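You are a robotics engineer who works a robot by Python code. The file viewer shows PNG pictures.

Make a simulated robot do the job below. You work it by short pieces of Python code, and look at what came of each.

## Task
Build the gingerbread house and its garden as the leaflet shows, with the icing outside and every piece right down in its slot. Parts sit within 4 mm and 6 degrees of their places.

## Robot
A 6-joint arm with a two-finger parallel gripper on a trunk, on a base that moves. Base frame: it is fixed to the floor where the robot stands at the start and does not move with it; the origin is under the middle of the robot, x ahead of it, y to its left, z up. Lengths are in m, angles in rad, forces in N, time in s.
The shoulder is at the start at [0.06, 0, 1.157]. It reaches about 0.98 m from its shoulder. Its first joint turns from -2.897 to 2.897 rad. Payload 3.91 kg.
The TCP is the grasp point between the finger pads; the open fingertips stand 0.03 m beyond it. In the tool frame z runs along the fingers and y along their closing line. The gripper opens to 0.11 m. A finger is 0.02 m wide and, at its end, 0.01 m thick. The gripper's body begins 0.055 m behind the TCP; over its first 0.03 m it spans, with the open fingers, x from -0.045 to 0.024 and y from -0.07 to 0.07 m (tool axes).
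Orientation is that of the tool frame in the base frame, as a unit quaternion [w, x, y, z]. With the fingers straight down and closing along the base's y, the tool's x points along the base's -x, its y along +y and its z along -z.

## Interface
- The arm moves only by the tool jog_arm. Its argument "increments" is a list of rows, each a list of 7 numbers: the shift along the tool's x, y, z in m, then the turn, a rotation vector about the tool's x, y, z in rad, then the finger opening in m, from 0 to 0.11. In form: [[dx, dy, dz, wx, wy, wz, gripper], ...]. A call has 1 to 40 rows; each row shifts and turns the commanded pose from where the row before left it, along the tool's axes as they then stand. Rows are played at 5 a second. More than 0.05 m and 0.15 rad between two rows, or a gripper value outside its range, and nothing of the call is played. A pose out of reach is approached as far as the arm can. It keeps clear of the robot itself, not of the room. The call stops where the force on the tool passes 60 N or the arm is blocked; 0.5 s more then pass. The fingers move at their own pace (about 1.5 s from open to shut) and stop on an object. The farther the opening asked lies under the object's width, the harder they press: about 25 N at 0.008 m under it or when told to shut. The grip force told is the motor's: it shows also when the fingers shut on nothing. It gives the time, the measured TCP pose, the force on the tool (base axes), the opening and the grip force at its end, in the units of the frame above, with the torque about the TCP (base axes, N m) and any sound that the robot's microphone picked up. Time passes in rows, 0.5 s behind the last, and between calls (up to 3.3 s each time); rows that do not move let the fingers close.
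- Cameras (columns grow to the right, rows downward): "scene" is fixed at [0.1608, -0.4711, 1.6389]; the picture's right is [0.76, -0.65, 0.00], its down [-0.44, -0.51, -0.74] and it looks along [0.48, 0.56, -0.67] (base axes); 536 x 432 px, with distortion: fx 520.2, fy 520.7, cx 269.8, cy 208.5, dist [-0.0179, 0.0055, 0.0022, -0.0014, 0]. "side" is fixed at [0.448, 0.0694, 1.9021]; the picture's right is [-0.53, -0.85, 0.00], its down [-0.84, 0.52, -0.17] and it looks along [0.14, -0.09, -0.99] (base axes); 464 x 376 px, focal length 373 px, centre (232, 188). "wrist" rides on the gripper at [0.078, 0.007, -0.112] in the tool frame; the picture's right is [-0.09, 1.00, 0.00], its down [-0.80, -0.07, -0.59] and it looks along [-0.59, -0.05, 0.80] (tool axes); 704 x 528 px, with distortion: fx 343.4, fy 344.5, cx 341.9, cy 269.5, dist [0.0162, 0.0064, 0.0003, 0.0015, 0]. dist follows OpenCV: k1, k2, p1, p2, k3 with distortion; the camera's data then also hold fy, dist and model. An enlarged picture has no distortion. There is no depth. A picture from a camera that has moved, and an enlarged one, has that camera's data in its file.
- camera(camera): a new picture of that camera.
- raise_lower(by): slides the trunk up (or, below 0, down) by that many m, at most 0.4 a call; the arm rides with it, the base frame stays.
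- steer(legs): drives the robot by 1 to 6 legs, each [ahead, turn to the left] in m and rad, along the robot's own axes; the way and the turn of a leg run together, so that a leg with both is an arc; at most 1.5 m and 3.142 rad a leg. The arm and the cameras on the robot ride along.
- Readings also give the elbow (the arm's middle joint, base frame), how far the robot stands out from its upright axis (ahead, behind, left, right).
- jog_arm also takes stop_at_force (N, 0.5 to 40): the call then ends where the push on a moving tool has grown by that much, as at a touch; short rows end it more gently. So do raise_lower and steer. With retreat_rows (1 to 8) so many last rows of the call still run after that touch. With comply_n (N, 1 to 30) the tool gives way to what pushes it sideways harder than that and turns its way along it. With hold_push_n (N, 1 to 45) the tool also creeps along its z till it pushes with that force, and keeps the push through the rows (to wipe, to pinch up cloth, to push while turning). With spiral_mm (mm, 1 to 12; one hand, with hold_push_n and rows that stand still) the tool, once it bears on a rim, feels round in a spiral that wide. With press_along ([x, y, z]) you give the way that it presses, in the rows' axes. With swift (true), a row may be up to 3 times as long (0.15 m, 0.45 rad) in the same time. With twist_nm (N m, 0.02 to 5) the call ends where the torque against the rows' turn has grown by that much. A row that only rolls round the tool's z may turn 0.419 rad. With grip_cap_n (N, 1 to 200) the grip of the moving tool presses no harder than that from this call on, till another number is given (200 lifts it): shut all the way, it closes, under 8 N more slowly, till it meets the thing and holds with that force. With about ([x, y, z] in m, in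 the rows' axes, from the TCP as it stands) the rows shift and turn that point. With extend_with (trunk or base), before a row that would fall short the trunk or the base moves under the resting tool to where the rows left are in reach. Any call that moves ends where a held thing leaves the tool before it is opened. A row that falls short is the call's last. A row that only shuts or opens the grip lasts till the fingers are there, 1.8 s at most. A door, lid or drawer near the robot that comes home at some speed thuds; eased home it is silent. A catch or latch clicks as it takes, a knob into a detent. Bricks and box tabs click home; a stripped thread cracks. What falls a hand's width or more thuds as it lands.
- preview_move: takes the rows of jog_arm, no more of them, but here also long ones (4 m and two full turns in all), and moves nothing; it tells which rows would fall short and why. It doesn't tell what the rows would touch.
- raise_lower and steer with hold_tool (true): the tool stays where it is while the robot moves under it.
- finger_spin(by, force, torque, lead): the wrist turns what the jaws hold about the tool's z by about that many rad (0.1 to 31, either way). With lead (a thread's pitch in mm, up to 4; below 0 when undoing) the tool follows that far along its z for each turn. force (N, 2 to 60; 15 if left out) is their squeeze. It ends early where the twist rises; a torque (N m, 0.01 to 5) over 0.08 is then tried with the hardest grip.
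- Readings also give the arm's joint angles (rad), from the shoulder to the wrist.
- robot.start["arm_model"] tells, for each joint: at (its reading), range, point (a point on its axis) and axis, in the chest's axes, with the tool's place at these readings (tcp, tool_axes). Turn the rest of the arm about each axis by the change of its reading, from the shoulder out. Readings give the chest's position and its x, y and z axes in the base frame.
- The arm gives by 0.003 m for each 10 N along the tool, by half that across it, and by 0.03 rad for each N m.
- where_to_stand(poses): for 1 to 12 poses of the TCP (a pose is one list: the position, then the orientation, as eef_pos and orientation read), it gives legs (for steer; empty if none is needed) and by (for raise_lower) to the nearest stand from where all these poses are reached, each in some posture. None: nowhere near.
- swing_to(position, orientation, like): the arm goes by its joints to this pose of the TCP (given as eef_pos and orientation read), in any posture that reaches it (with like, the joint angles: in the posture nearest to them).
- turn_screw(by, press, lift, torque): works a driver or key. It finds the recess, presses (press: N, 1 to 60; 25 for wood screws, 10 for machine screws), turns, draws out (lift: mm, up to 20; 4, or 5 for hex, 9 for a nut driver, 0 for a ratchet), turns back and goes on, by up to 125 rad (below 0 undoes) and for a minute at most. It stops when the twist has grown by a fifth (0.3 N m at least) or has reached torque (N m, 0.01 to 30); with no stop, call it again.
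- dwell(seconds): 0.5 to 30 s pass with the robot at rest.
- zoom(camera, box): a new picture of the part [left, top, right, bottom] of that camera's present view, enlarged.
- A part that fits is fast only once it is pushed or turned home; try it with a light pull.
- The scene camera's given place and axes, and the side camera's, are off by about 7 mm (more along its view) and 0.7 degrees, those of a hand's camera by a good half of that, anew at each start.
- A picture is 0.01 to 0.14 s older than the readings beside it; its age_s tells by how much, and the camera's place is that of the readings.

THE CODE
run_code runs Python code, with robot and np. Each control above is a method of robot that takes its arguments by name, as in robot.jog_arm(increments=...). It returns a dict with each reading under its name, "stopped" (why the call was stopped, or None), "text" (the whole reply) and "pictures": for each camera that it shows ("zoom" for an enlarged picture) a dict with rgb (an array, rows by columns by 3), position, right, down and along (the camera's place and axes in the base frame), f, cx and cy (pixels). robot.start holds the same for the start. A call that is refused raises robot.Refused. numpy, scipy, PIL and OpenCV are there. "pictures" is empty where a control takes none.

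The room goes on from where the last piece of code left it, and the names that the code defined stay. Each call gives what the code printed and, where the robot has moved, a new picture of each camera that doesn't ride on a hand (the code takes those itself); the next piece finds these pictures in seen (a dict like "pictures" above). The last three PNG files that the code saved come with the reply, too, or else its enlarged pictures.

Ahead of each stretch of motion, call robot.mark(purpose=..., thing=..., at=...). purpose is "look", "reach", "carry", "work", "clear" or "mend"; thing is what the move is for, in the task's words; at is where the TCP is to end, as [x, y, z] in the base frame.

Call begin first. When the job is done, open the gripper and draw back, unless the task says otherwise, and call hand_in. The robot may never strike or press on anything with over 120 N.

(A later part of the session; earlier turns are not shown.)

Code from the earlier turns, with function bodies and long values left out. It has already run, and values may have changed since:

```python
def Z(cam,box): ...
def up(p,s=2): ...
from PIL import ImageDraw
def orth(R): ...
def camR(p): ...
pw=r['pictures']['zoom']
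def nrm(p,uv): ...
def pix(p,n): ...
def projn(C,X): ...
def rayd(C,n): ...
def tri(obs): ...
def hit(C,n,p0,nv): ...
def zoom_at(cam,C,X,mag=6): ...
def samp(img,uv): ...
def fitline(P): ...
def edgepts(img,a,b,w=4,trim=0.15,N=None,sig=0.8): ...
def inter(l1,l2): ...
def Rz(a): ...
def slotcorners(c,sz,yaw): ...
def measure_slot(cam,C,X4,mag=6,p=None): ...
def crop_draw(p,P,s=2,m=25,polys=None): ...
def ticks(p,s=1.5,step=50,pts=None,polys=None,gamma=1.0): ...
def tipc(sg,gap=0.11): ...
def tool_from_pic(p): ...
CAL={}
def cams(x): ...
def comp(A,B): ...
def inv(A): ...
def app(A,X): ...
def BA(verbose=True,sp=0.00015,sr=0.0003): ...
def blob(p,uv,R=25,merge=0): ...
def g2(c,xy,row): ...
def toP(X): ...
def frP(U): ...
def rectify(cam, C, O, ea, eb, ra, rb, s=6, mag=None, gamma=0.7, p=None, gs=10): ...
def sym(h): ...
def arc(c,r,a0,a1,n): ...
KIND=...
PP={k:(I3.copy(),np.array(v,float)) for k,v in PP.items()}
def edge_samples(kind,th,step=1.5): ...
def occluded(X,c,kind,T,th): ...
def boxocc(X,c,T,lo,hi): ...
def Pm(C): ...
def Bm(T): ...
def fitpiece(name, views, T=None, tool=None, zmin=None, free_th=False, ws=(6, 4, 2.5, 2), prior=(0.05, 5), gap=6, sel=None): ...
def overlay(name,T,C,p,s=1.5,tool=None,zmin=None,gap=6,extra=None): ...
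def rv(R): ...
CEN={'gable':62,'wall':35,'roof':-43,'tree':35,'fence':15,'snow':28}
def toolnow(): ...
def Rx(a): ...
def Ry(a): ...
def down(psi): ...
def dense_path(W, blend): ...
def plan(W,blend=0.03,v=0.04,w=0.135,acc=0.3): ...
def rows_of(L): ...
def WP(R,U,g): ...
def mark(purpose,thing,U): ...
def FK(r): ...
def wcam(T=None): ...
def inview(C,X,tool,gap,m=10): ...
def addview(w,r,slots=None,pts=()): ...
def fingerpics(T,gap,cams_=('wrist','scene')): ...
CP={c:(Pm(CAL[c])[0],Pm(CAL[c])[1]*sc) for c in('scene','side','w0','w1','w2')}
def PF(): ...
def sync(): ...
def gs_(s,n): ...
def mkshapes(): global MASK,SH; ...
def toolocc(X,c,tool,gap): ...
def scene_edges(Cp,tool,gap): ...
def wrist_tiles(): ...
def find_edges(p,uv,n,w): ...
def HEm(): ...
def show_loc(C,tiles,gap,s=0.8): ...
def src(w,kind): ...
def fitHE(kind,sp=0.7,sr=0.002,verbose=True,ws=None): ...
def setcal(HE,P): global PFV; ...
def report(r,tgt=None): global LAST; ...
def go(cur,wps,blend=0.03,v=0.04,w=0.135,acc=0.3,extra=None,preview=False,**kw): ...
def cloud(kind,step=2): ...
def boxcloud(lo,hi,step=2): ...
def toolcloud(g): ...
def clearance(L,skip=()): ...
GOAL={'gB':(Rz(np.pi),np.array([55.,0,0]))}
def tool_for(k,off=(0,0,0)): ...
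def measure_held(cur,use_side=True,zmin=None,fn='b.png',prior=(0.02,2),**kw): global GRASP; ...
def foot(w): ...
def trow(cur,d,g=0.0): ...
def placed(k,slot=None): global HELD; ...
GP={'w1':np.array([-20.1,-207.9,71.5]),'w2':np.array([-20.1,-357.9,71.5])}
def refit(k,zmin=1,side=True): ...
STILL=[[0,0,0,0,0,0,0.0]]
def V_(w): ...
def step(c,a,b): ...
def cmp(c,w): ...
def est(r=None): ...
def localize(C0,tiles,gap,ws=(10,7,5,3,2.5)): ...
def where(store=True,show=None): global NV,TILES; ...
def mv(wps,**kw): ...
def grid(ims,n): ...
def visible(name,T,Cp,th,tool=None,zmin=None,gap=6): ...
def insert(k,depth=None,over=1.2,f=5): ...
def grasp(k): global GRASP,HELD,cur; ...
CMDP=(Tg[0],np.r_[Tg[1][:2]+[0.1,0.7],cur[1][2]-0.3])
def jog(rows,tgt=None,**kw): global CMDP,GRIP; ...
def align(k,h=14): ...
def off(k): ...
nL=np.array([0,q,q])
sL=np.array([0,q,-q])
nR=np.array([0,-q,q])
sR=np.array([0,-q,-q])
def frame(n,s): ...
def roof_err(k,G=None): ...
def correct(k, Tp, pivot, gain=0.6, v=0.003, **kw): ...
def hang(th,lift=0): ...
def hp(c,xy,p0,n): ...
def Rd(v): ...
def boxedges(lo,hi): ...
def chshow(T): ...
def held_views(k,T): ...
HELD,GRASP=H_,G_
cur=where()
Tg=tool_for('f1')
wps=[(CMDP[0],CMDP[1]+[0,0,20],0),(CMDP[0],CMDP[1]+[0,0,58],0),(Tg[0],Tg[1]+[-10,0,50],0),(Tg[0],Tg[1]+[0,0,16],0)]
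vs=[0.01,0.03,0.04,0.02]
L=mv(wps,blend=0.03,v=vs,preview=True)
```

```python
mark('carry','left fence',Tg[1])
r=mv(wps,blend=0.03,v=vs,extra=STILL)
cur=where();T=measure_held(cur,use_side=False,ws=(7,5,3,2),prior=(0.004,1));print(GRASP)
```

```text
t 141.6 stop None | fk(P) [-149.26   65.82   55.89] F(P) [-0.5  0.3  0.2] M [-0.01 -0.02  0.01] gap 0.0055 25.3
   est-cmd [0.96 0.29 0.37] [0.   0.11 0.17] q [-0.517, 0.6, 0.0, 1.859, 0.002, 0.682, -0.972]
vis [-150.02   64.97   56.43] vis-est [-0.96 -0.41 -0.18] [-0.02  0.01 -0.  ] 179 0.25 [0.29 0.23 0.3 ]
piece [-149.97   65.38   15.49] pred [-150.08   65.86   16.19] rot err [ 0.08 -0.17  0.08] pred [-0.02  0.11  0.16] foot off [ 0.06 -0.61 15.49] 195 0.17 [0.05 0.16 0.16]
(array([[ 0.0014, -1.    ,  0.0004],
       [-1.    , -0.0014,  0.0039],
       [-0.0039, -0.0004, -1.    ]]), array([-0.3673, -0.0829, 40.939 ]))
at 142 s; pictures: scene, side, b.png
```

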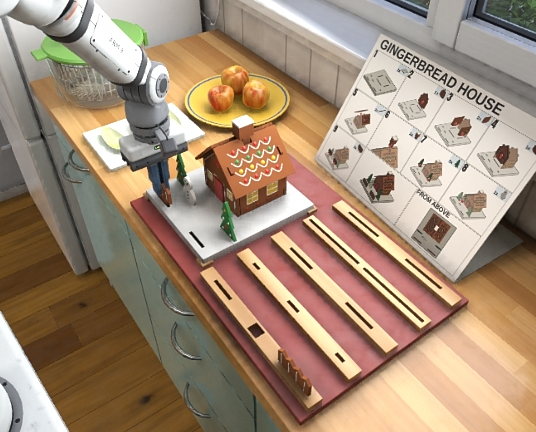

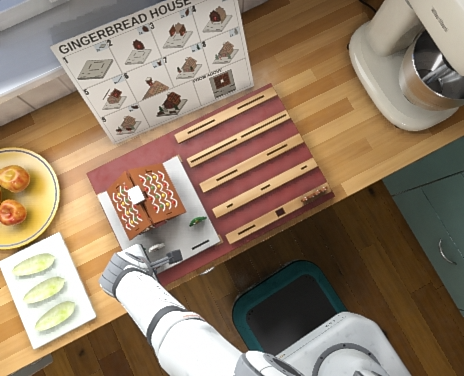

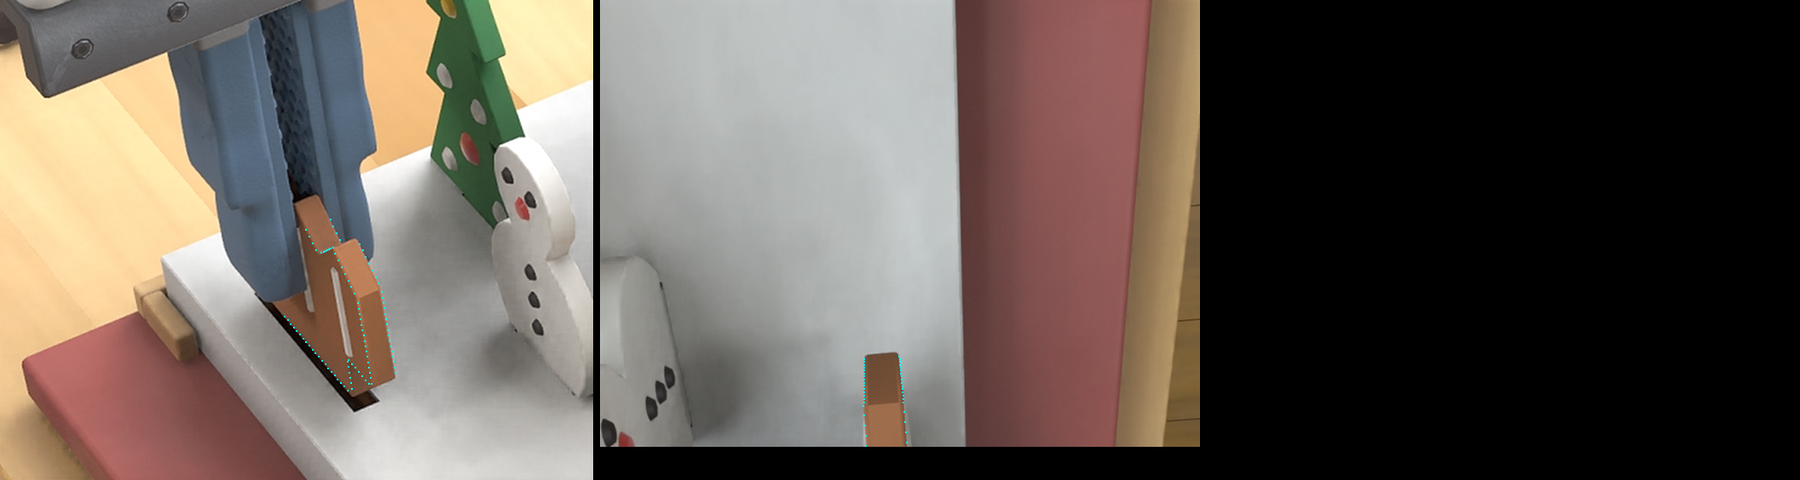

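```python
r=insert('f1',over=1.4)
cur=where();T=measure_held(cur,use_side=False,zmin=1,prior=(0.004,0.7))
```

```text
t 143.8 stop None | fk(P) [-149.58   66.29   40.84] F(P) [-0.8 -1.   3.8] M [-0.02  0.02  0.  ] gap 0.0055 24.6
   est-cmd [-0.29 -0.71  0.91] [0.   0.1  0.19] q [-0.518, 0.628, 0.0, 1.862, 0.002, 0.651, -0.972]
vis [-149.94   65.11   40.83] vis-est [0.43 0.12 0.57] [-0. -0. -0.] 73 0.01 [0.39 0.31 0.35]
piece [-149.87   65.88   -0.27] pred [-149.89   65.53   -0.11] rot err [ 0.11 -0.21  0.15] pred [ 0.1  -0.19  0.11] foot off [ 0.17 -0.1  -0.26] 162 0.23 [0.06 0.16 0.19]
at 144 s; pictures: scene, side, b.png
```

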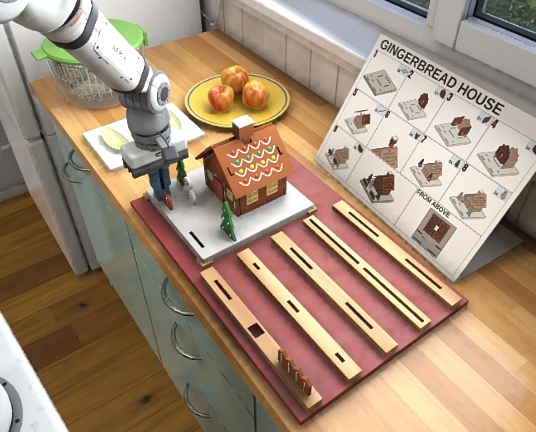

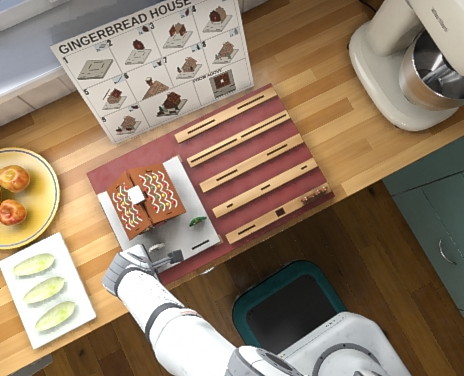

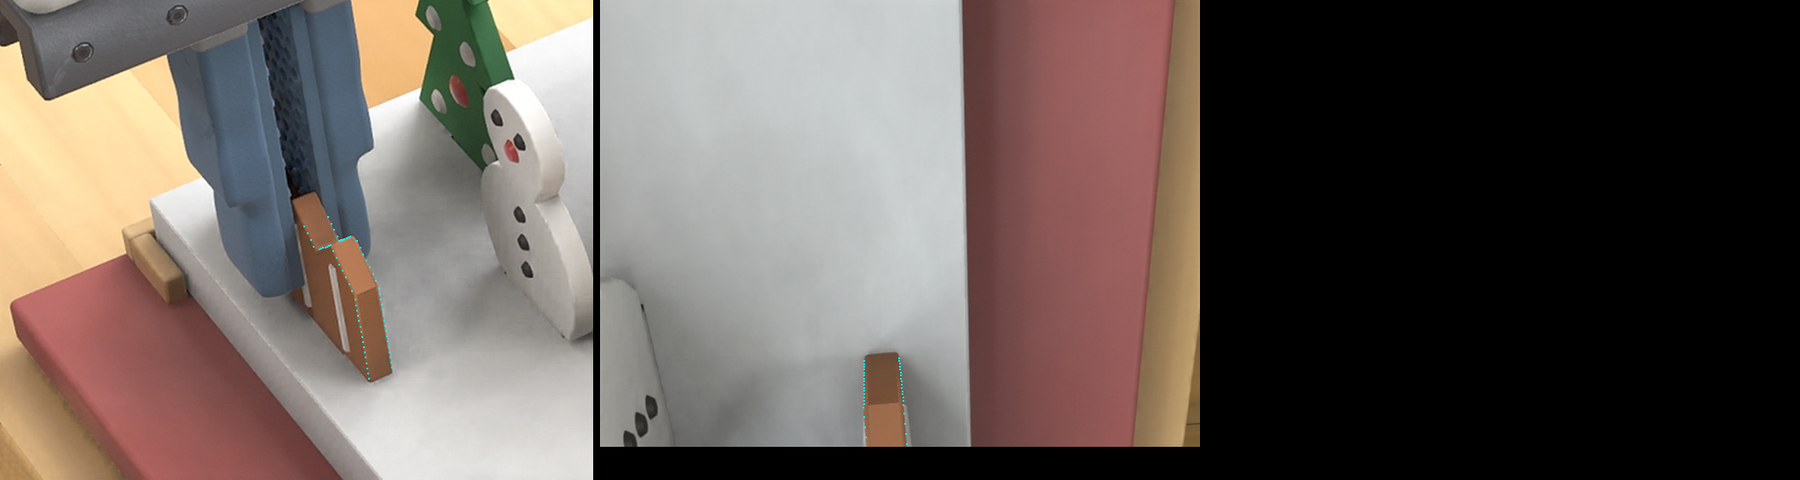

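```python
placed('f1','fenceL');PP['f1']=GOAL['f1']
wps=[(CMDP[0],CMDP[1]+[-3,0,58],0.022),(down(90),[-163,-30,103],0.024),(down(90),GP['f2']+[0,0,68],0.028),(down(90),GP['f2'],0.024)];vs=[0.025,0.04,0.04,0.025]
mark('clear','left fence',wps[0][1])
r=jog([[0,0,0,0,0,0,0.022]])
L=mv(wps,blend=[0.02,0.04,0.03],v=vs,preview=True);clearance(L)
```

```text
t 144.4 stop None | fk(P) [-149.98   65.91   39.09] F(P) [ 0.1  0.2 -0.8] M [-0.03 -0.01 -0.03] gap 0.022 0.0
    {'mean force': [-0.23, -0.15, 1.29]}
   est-cmd [-0.44 -1.32  0.52] [0.03 0.17 0.19] q [-0.518, 0.63, 0.0, 1.864, 0.002, 0.648, -0.972]
19 every row is in reach
T:f1 8 | T:f1 8 | T:f1 7 | T:sn 23 | T:sn 24 | T:sn 30 | T:r2 35 | T:r2 40 | T:t2 43 | T:t2 59 |  |  |  |  | T:f2 48 | T:f2 45 | T:f2 26 | T:f2 10 | T:f2 9 | T:f2 9
at 144 s; pictures: scene, side
```

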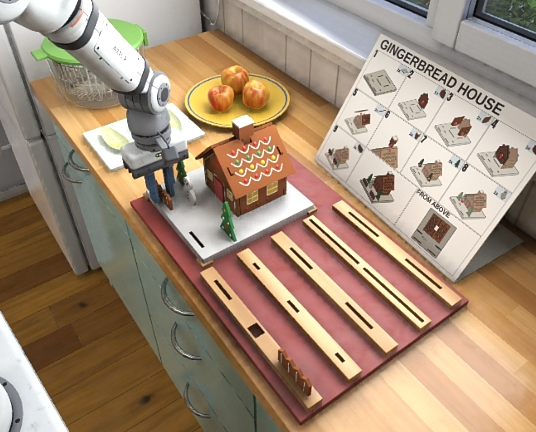

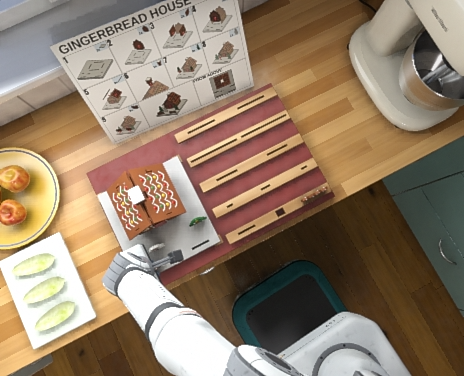

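```python
mark('reach','fence',GP['f2'])
r=mv(wps,blend=[0.02,0.04,0.03],v=vs)
cur=where();print(rv(cur[0]@down(90).T),GP['f2'])
up(Z('wrist',[235,100,470,320]),0.7).save('a.png')
```

```text
t 148.8 stop None | fk(P) [-169.65 -382.78   34.67] F(P) [-0.8  0.2  0.5] M [-0.    0.03 -0.04] gap 0.0253 0.1
   est-cmd [-0.2  -0.53 -0.82] [-0.15 -0.2   0.12] q [0.445, 0.504, 0.0, 2.143, -0.002, 0.49, -1.932]
vis [-170.39 -383.4    34.84] vis-est [-0.18 -0.29  0.21] [-0.   -0.    0.01] 132 0.24 [0.06 0.25 0.41]
[-0.1529 -0.1976  0.1367] [-170.0157 -382.5721   35.45  ]
at 149 s; pictures: scene, side, a.png
```

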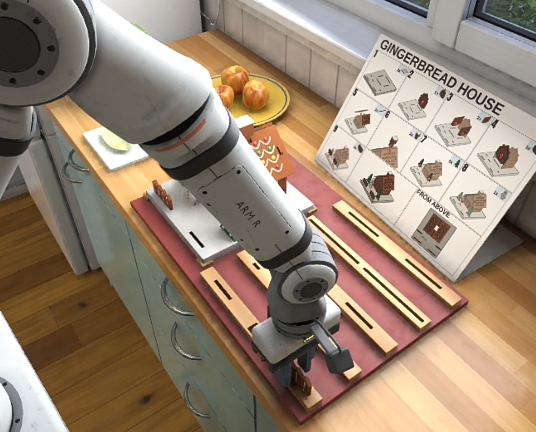

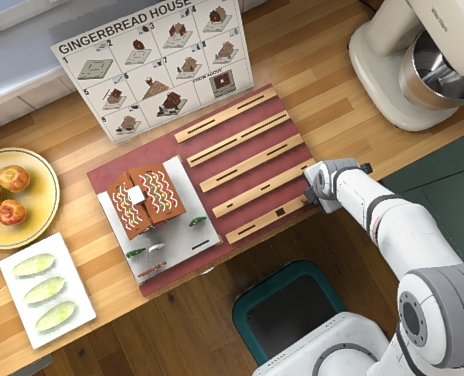

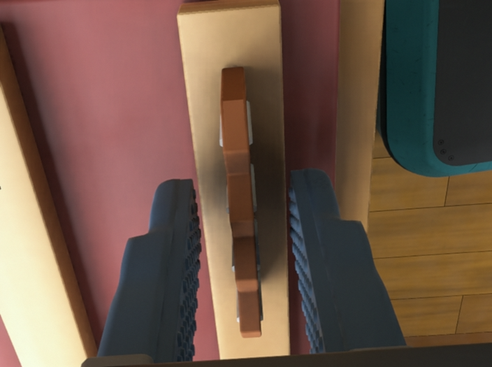

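```python
grasp('f2')
Tg=tool_for('f2');print(Tg[1])
wps=[(CMDP[0],CMDP[1]+[0,0,20],0),(CMDP[0],CMDP[1]+[0,0,58],0),(Tg[0],Tg[1]+[-6,0,50],0),(Tg[0],Tg[1]+[0,0,16.5],0)];vs=[0.01,0.03,0.04,0.02]
L=mv(wps,blend=0.03,v=vs,preview=True);clearance(L+[WP(Tg[0],Tg[1],0.022)])
```

```text
t 149.8 stop None | fk(P) [-169.85 -382.7    35.15] F(P) [0.3 0.  0. ] M [ 0.   -0.01  0.04] gap 0.0057 25.1
    {'mean force': [0.34, 0.0, 0.0]}
   est-cmd [ 0.13 -0.9  -0.68] [-0.14 -0.17  0.12] q [0.445, 0.503, 0.0, 2.143, -0.002, 0.492, -1.932]
vis [-169.89 -383.47   34.77] vis-est [-0. -0.  0.] [ 0. -0. -0.] 0 -1 [0.6 0.6 0.6]
[-0.9988  0.246  40.3184]
[-150.02    -66.899    40.3208]
15 every row is in reach
 |  |  |  |  |  |  |  |  |  |  | T:t2 47 H:t2 57 | T:r2 38 H:t2 56 | T:r2 21 H:t2 53 | T:r2 13 H:t2 50 | T:r2 12 H:t2 49 | T:r2 12 H:t2 49
at 150 s; pictures: scene, side, a.png
```

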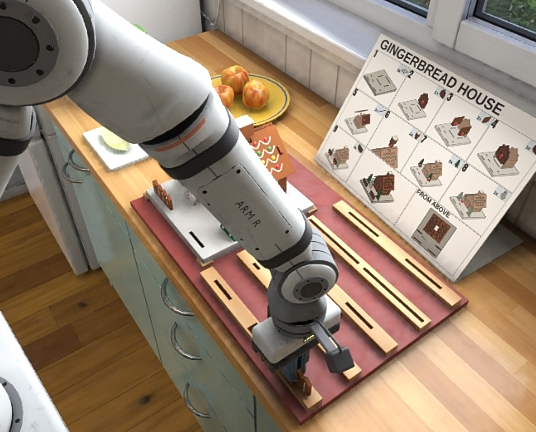

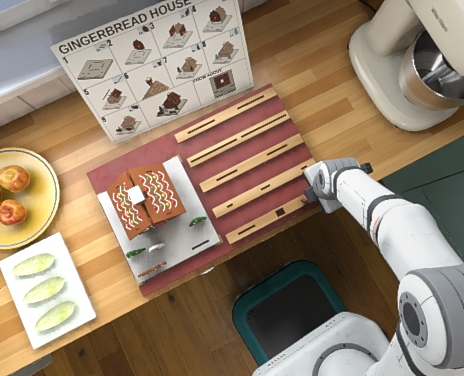

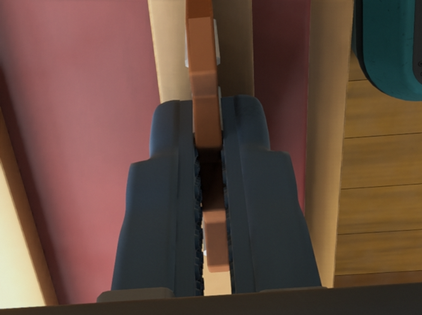

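```python
mark('carry','right fence',Tg[1])
r=mv(wps,blend=0.03,v=vs,extra=STILL)
cur=where(show='a.png');T=measure_held(cur,use_side=False,ws=(7,5,3,2),prior=(0.004,1));print(GRASP)
```

```text
t 153.3 stop None | fk(P) [-150.67  -66.03   56.15] F(P) [-0.   0.4 -0.6] M [-0.01  0.02  0.01] gap 0.0056 25.3
   est-cmd [-0.86 -0.7  -0.56] [-0.1  -0.11  0.18] q [-0.281, 0.492, 0.0, 2.07, -0.007, 0.578, -1.204]
vis [-150.8   -66.78   56.63] vis-est [0.08 0.81 0.37] [-0.01 -0.01  0.  ] 127 0.27 [0.33 0.28 0.42]
piece [-150.78  -66.07   14.99] pred [-150.7   -65.96   16.31] rot err [0.01 0.01 0.18] pred [-0.11 -0.12  0.18] foot off [-0.79 -0.07 14.99] 224 0.3 [0.05 0.14 0.15]
(array([[ 0.0001, -1.    ,  0.0047],
       [-1.    , -0.0001, -0.0034],
       [ 0.0034, -0.0047, -1.    ]]), array([-0.893 ,  0.1065, 41.6319]))
at 153 s; pictures: scene, side, a.png, b.png
```

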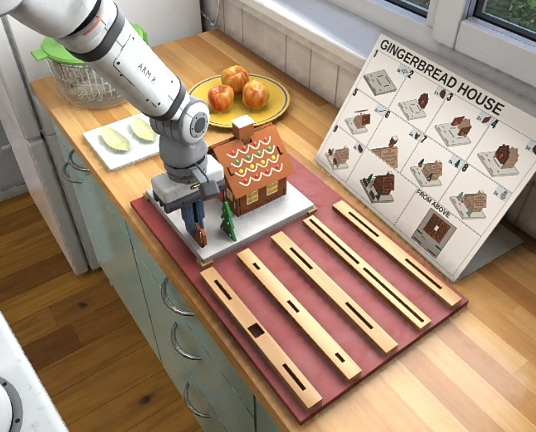

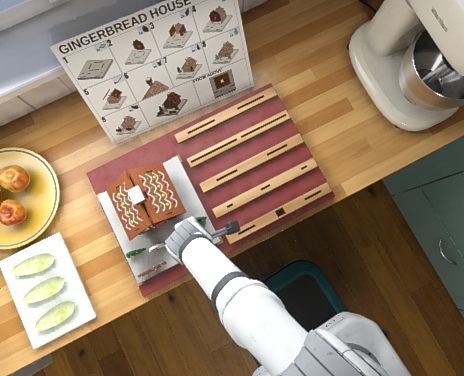

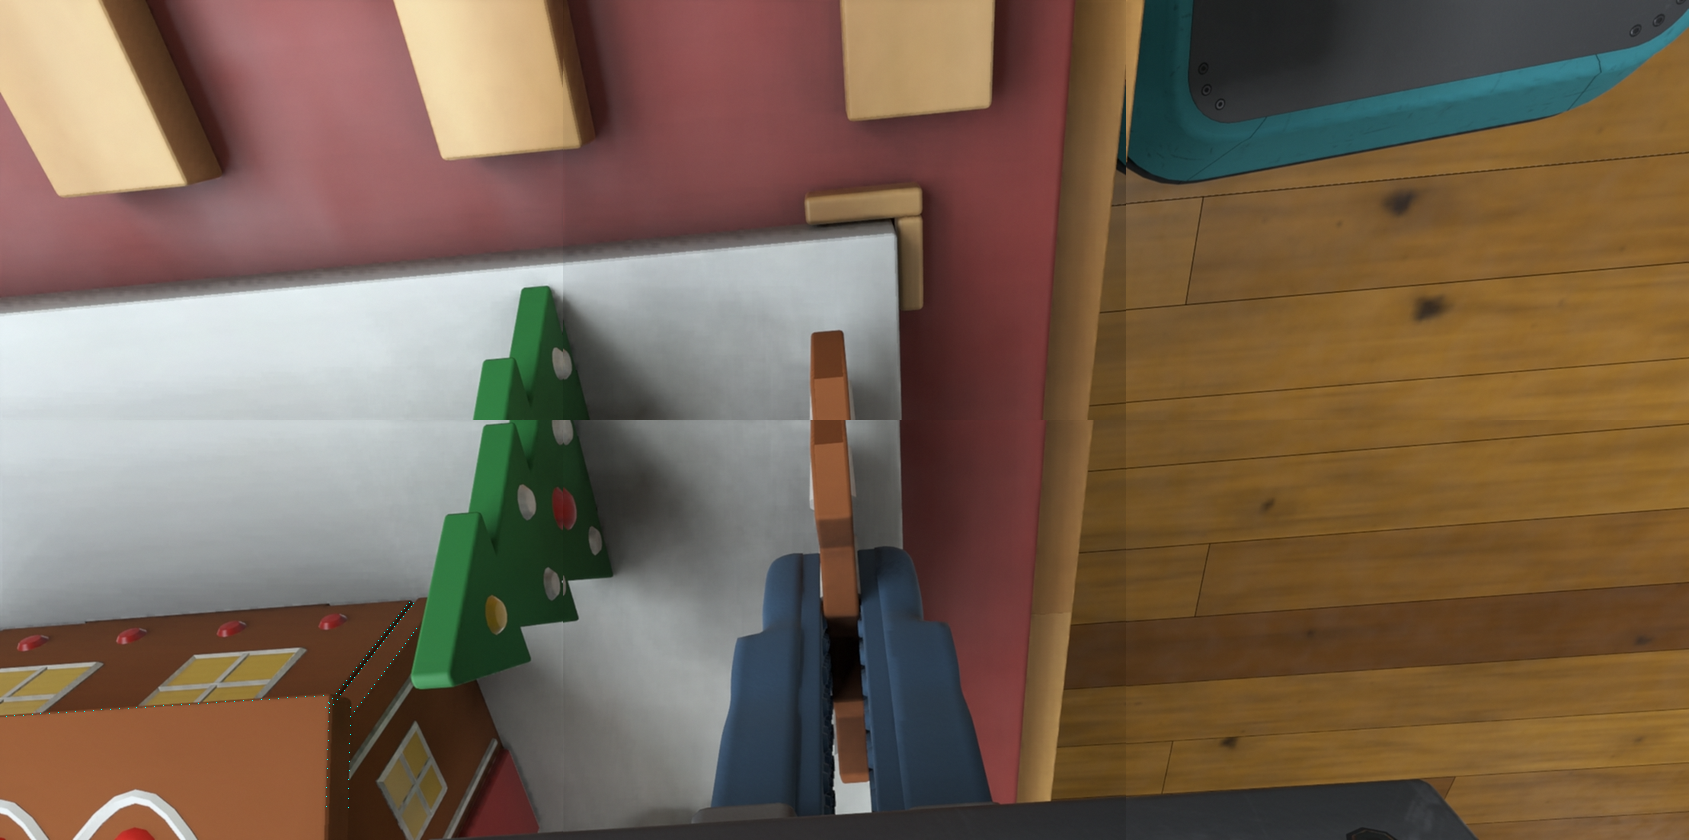

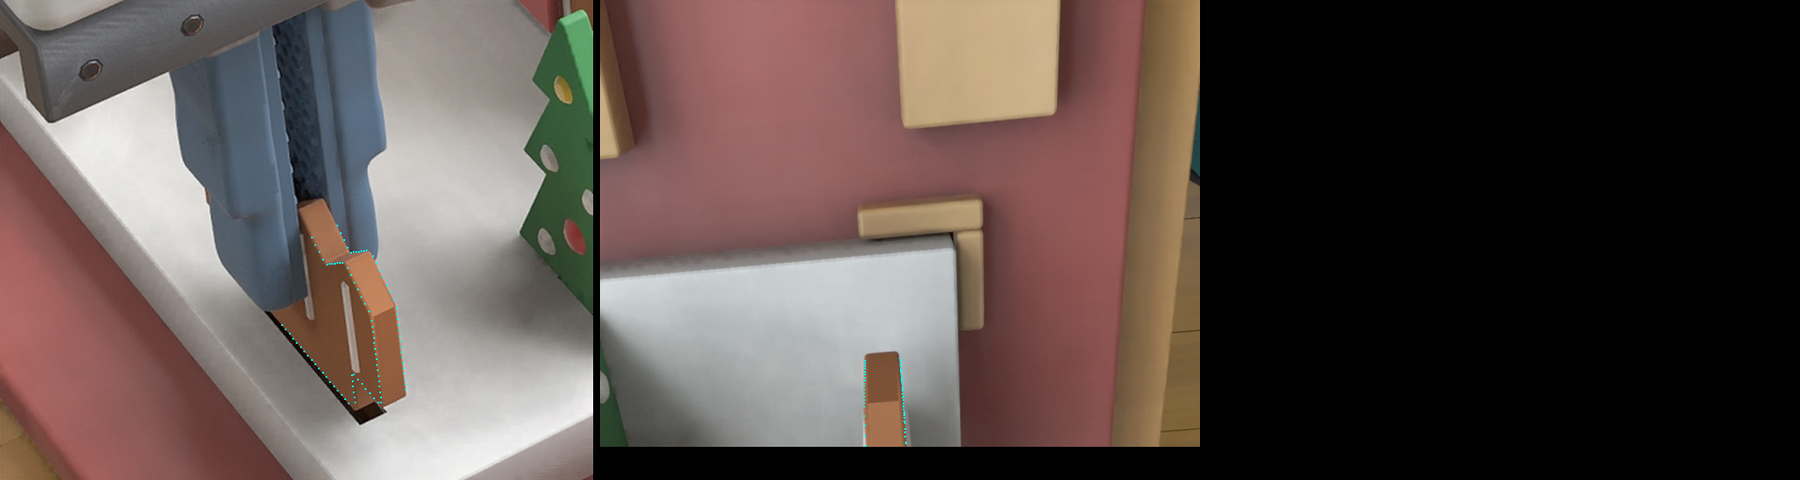

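```python
def rim(C,p,a,b,ax,w=6):
    A,B=pix(p,projn(C,np.array([a,b],float)));e,g,s=edgepts(p['rgb'].astype(float),A,B,w=w,trim=0.02)
    X=hit(C,nrm(p,e),(0,0,-0.2),(0,0,1));return round(float(np.median(X[:,ax])),2),round(float(np.std(X[:,ax])),2)
ps=zoom_at('side',CAL['side'],frP([-150,0,0]),6)
print('side front rim',rim(CP['side'],ps,(-164,-10,0),(-164,25,0),0,8),rim(CP['side'],ps,(-164,30,0),(-164,85,0),0,8))
print('w0 front rim',rim(CP['w0'],pw,(-164,-90,0),(-164,-30,0),0,6),'right rim',rim(CP['w0'],pw,(-140,-114,0),(-50,-114,0),1,8))
Cw=comp(cur,HEm())
print('now front rim',rim(Cw,TILES[1],(-164,-96,0),(-164,-78,0),0,12),rim(Cw,TILES[4],(-164,-80,0),(-164,-58,0),0,12))
up(ps,1.5).save('a.png')
```

```text
side front rim (-164.8, 1.54) (-165.7, 0.05)
w0 front rim (-164.75, 0.02) right rim (-114.9, 0.05)
now front rim (-164.75, 0.01) (-164.77, 0.69)
at 153 s; pictures: a.png
```

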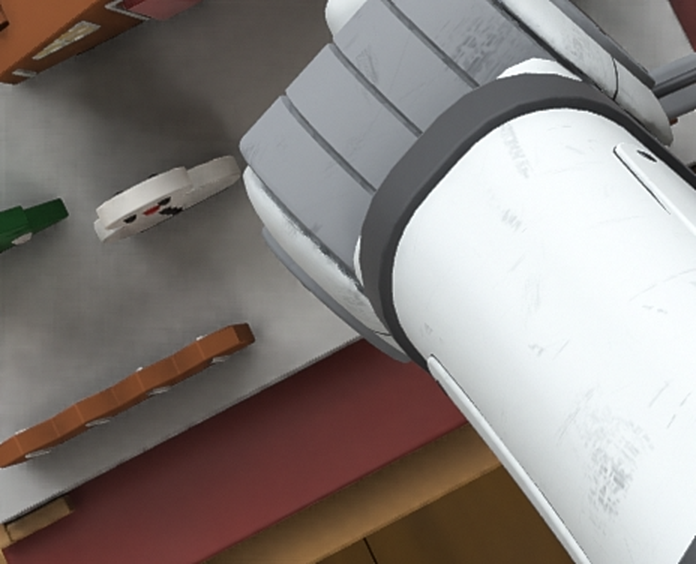

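```python
r=insert('f2',over=1.7)
cur=where();T=measure_held(cur,use_side=False,zmin=1,prior=(0.004,0.7))
```

```text
t 155.8 stop stopped in row 9: the force on the tool changed by as much as was asked; the commanded pose now lies on the row's line, as far along as the tool got | fk(P) [-150.23  -65.79   40.7 ] F(P) [-0.4  0.2  1.2] M [-0.    0.01 -0.03] gap 0.0056 24.5
    {'stopped in row 9': "the force on the tool changed by as much as was asked; the commanded pose now lies on the row's line, as far along as the tool got"}
   est-cmd [-0.37 -0.1   0.  ] [-0.1  -0.11  0.16] q [-0.281, 0.525, 0.0, 2.072, -0.007, 0.543, -1.203]
vis [-150.03  -66.48   40.81] vis-est [-0.42  0.45 -0.03] [-0. -0. -0.] 93 0.2 [0.35 0.3  0.38]
piece [-149.85  -65.57   -0.91] pred [-150.01  -65.77   -0.82] rot err [ 0.02 -0.27  0.15] pred [0.02 0.02 0.15] foot off [ 0.21  0.44 -0.91] 159 0.25 [0.07 0.14 0.19]
at 156 s; pictures: scene, side, b.png
```

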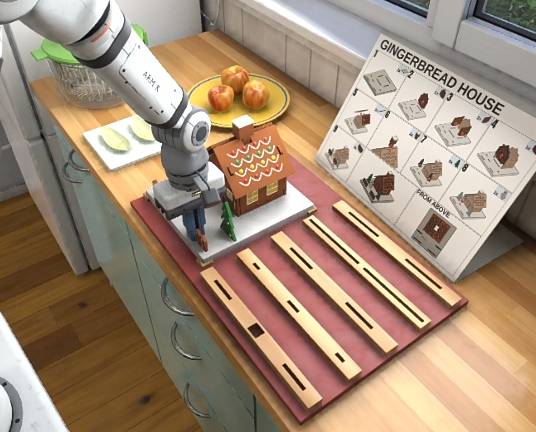

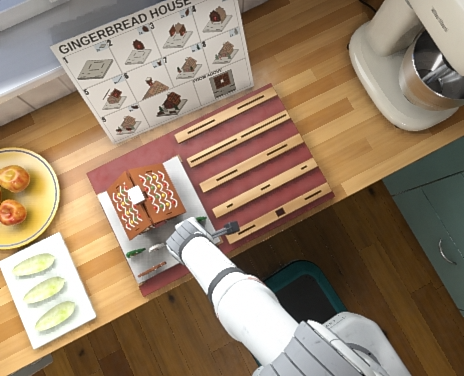

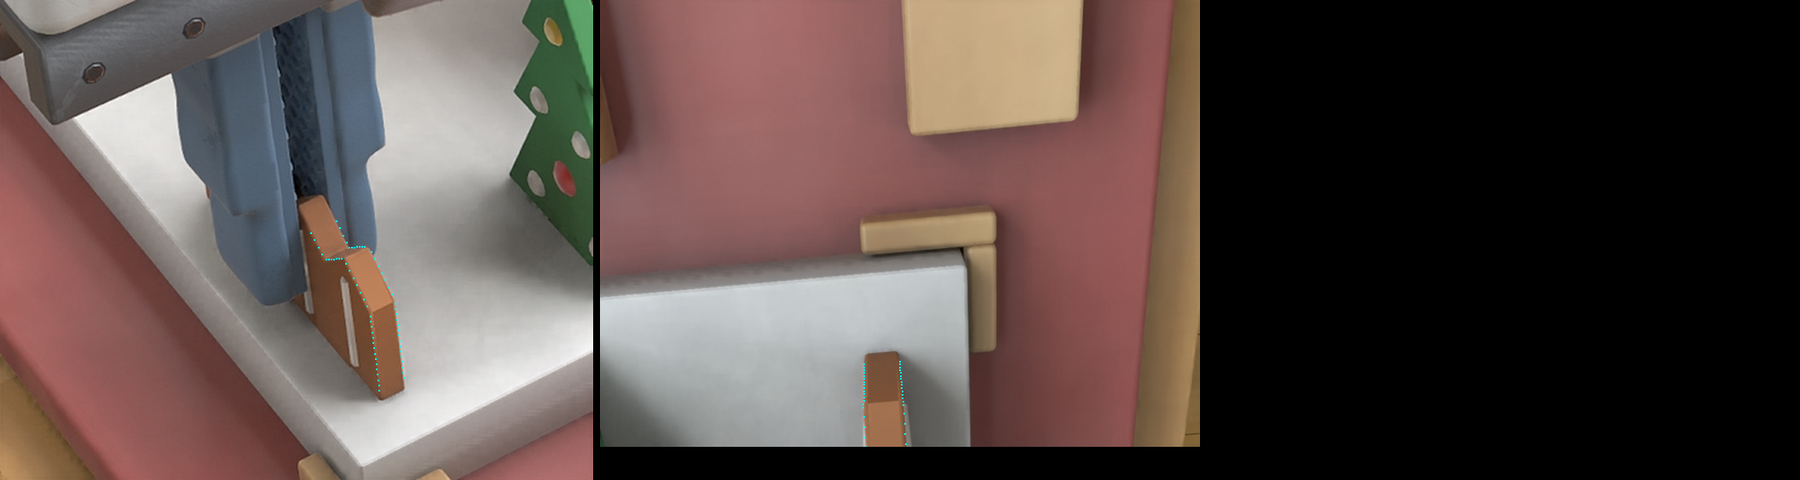

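```python
placed('f2','fenceR');PP['f2']=GOAL['f2']
END=np.array([-232,-97,270.])
wps=[(CMDP[0],CMDP[1]+[-2,0,55],0.022),(CMDP[0],END,0.09)]
mark('clear','right fence',END)
r=jog([[0,0,0,0,0,0,0.022]])
L=mv(wps,blend=0.02,v=[0.025,0.04],preview=True);clearance(L)
r=mv(wps,blend=0.02,v=[0.025,0.04])
cur=est()
A0=np.array([0,0,130.]);NOMG=dict(GOAL);NOMG['r1']=(GOAL['r1'][0],A0+3*nL+0.3*sL);NOMG['r2']=(GOAL['r2'][0],A0+3*nR+0.3*sR)
for k in PP:
    T,info=fitpiece(k,held_views(k,PP[k]),zmin=1,prior=(0.01,1));G=NOMG[k];c=[0,0,CEN[KIND[k]]]
    print(k,'off mm',(app(T,c)-app(G,c)).round(1),'deg',rv(T[0]@G[0].T).round(1),info['n'],info['med'])
up(zoom_at('scene',CAL['scene'],frP([-45,0,55]),3),2.2).save('a.png')
up(zoom_at('side',CAL['side'],frP([-40,0,50]),2.6),2).save('b.png')
ims=[]
for cam,m in(('scene',9),('side',12)):
    p=zoom_at(cam,CAL[cam],frP([0,0,145]),m);im=ticks(p,1.3,0,gamma=.8);d=ImageDraw.Draw(im)
    for u in pix(p,projn(CP[cam],np.vstack([boxedges((-16,-12,0),(16,12,27)),boxedges((-17,-13,27),(17,13,31))])+[0,0,133.2]))*1.3: d.ellipse([u[0]-1,u[1]-1,u[0]+1,u[1]+1],fill=(0,120,255))
    ims.append(im)
grid(ims,2).save('c.png')
```

```text
t 156.4 stop None | fk(P) [-149.62  -65.53   40.25] F(P) [0.2 0.3 0.3] M [-0.03  0.01 -0.02] gap 0.0225 0.1
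    {'mean force': [-0.27, 0.1, 0.12]}
   est-cmd [-0.12 -0.02 -0.35] [-0.1  -0.03  0.16] q [-0.281, 0.527, 0.0, 2.07, -0.007, 0.543, -1.203]
10 every row is in reach
T:f2 7 | T:f2 7 | T:f2 8 | T:r2 24 | T:t2 38 |  |  |  |  |  | 
t 158.8 stop None | fk(P) [-232.68  -96.84  269.87] F(P) [ 0.  -0.2 -0.2] M [-0.01 -0.03 -0.02] gap 0.0883 0.0
   est-cmd [-0.54 -1.27 -0.31] [-0.24 -0.02  0.11] q [-0.284, -0.03, 0.0, 2.093, -0.007, 1.08, -1.201]
gB off mm [ 0.6 -0.5 -0.8] deg [ 0.3  0.2 -0. ] 121 0.26
gF off mm [ 0.2 -0.1  0.2] deg [-0.1 -0.1 -0.1] 175 0.03
r1 off mm [ 0.   0.4 -0.9] deg [ 0.2 -0.1 -0.2] 620 0.24
r2 off mm [-0.5 -1.4 -0.9] deg [-0.3  0.1 -0.2] 788 0.25
w1 off mm [ 0.5 -1.1 -0.6] deg [ 0.6  0.1 -0. ] 10 0.43
w2 off mm [ 0.3 -0.1  0.3] deg [-0.2  0.  -0.3] 60 0.01
t1 off mm [ 0.1 -0.5  0.3] deg [-0.2  0.1 -0.6] 282 0.37
sn off mm [0.3 0.6 0. ] deg [-0.3  0.1 -0.1] 143 0.25
t2 off mm [-0.2 -0.7  0.1] deg [-0.3  0.1 -0.3] 319 0.41
f1 off mm [-0.  -0.7  0.1] deg [ 0.   0.1 -0. ] 287 0.25
f2 off mm [-0.2 -0.6  0.1] deg [0.  0.1 0. ] 310 0.26
at 159 s; pictures: scene, side, a.png, b.png, c.png
```

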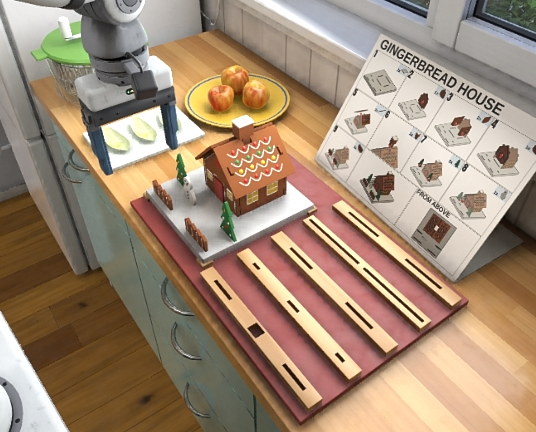

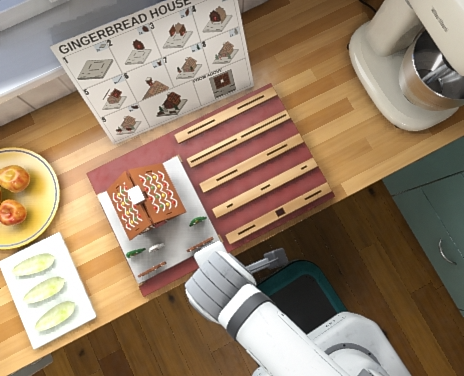

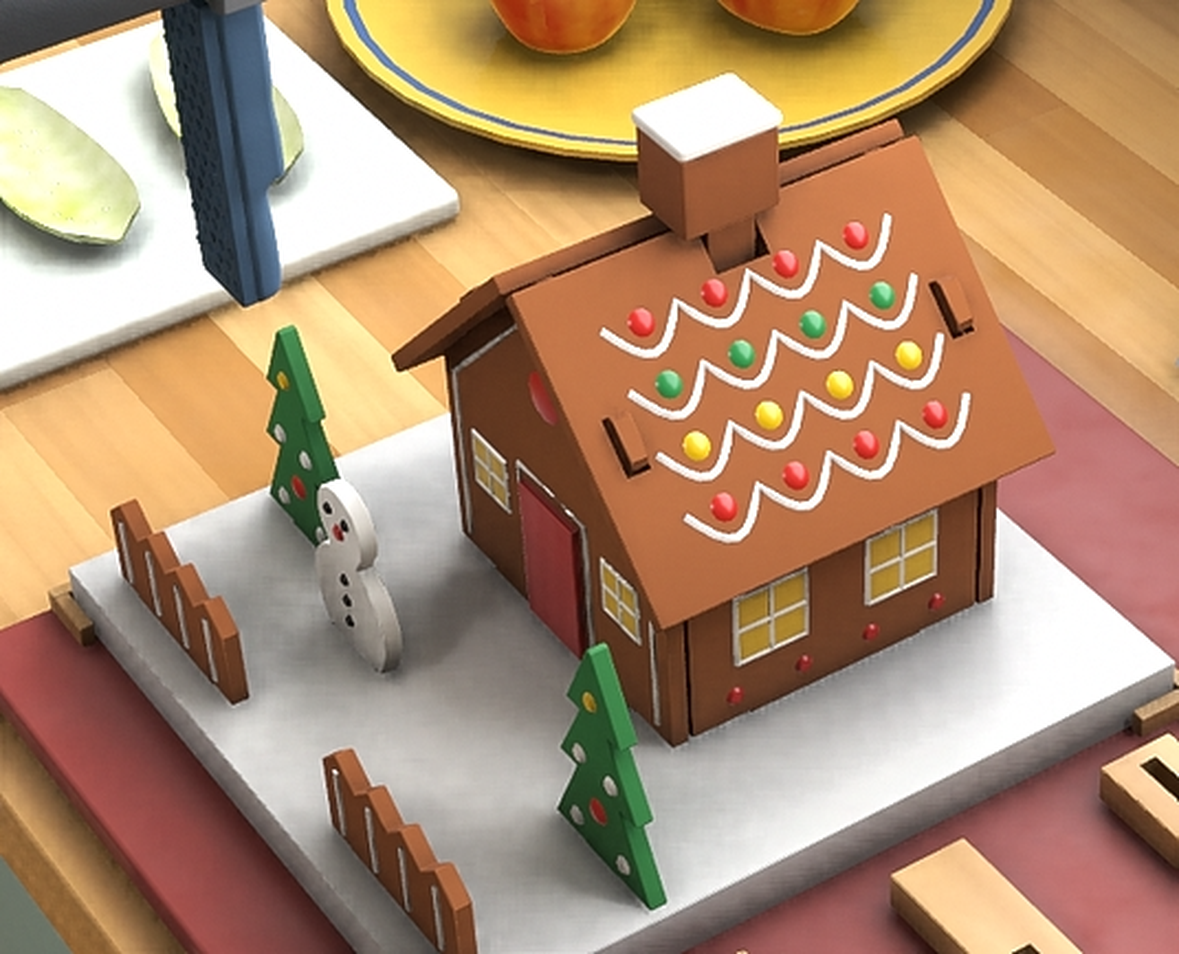

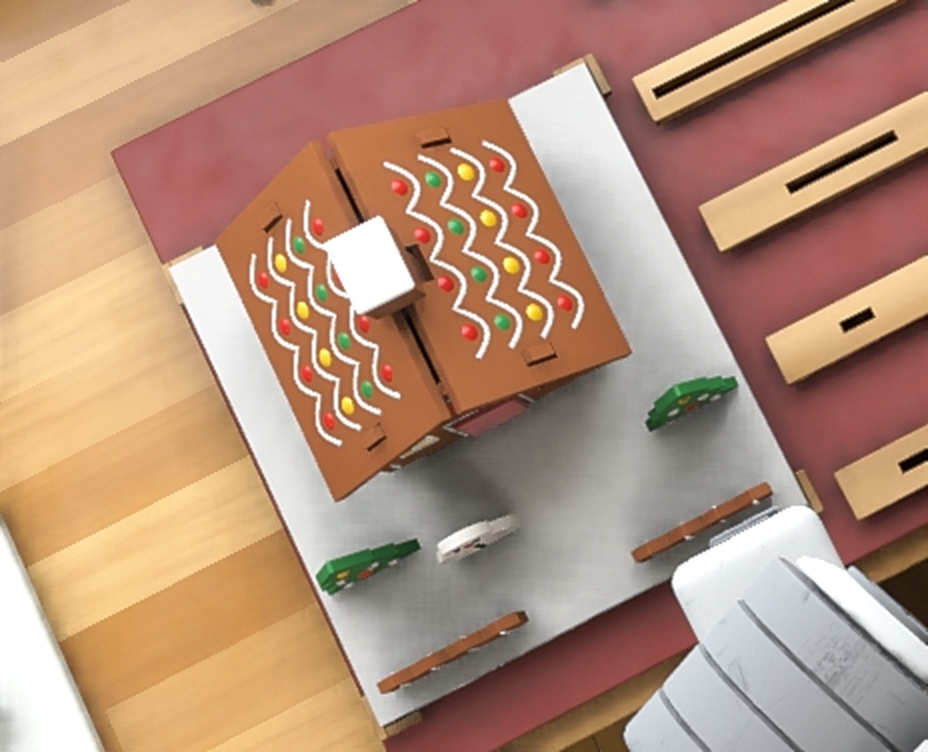

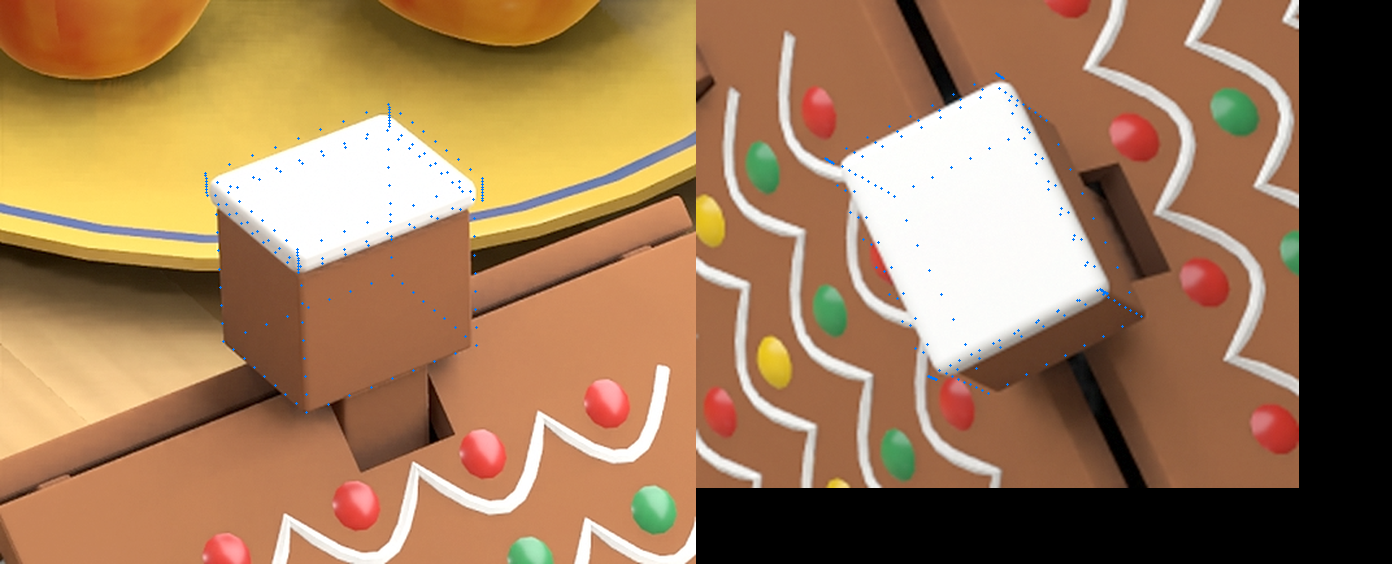

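Request:
hand_in()

```text
Handed in.
```

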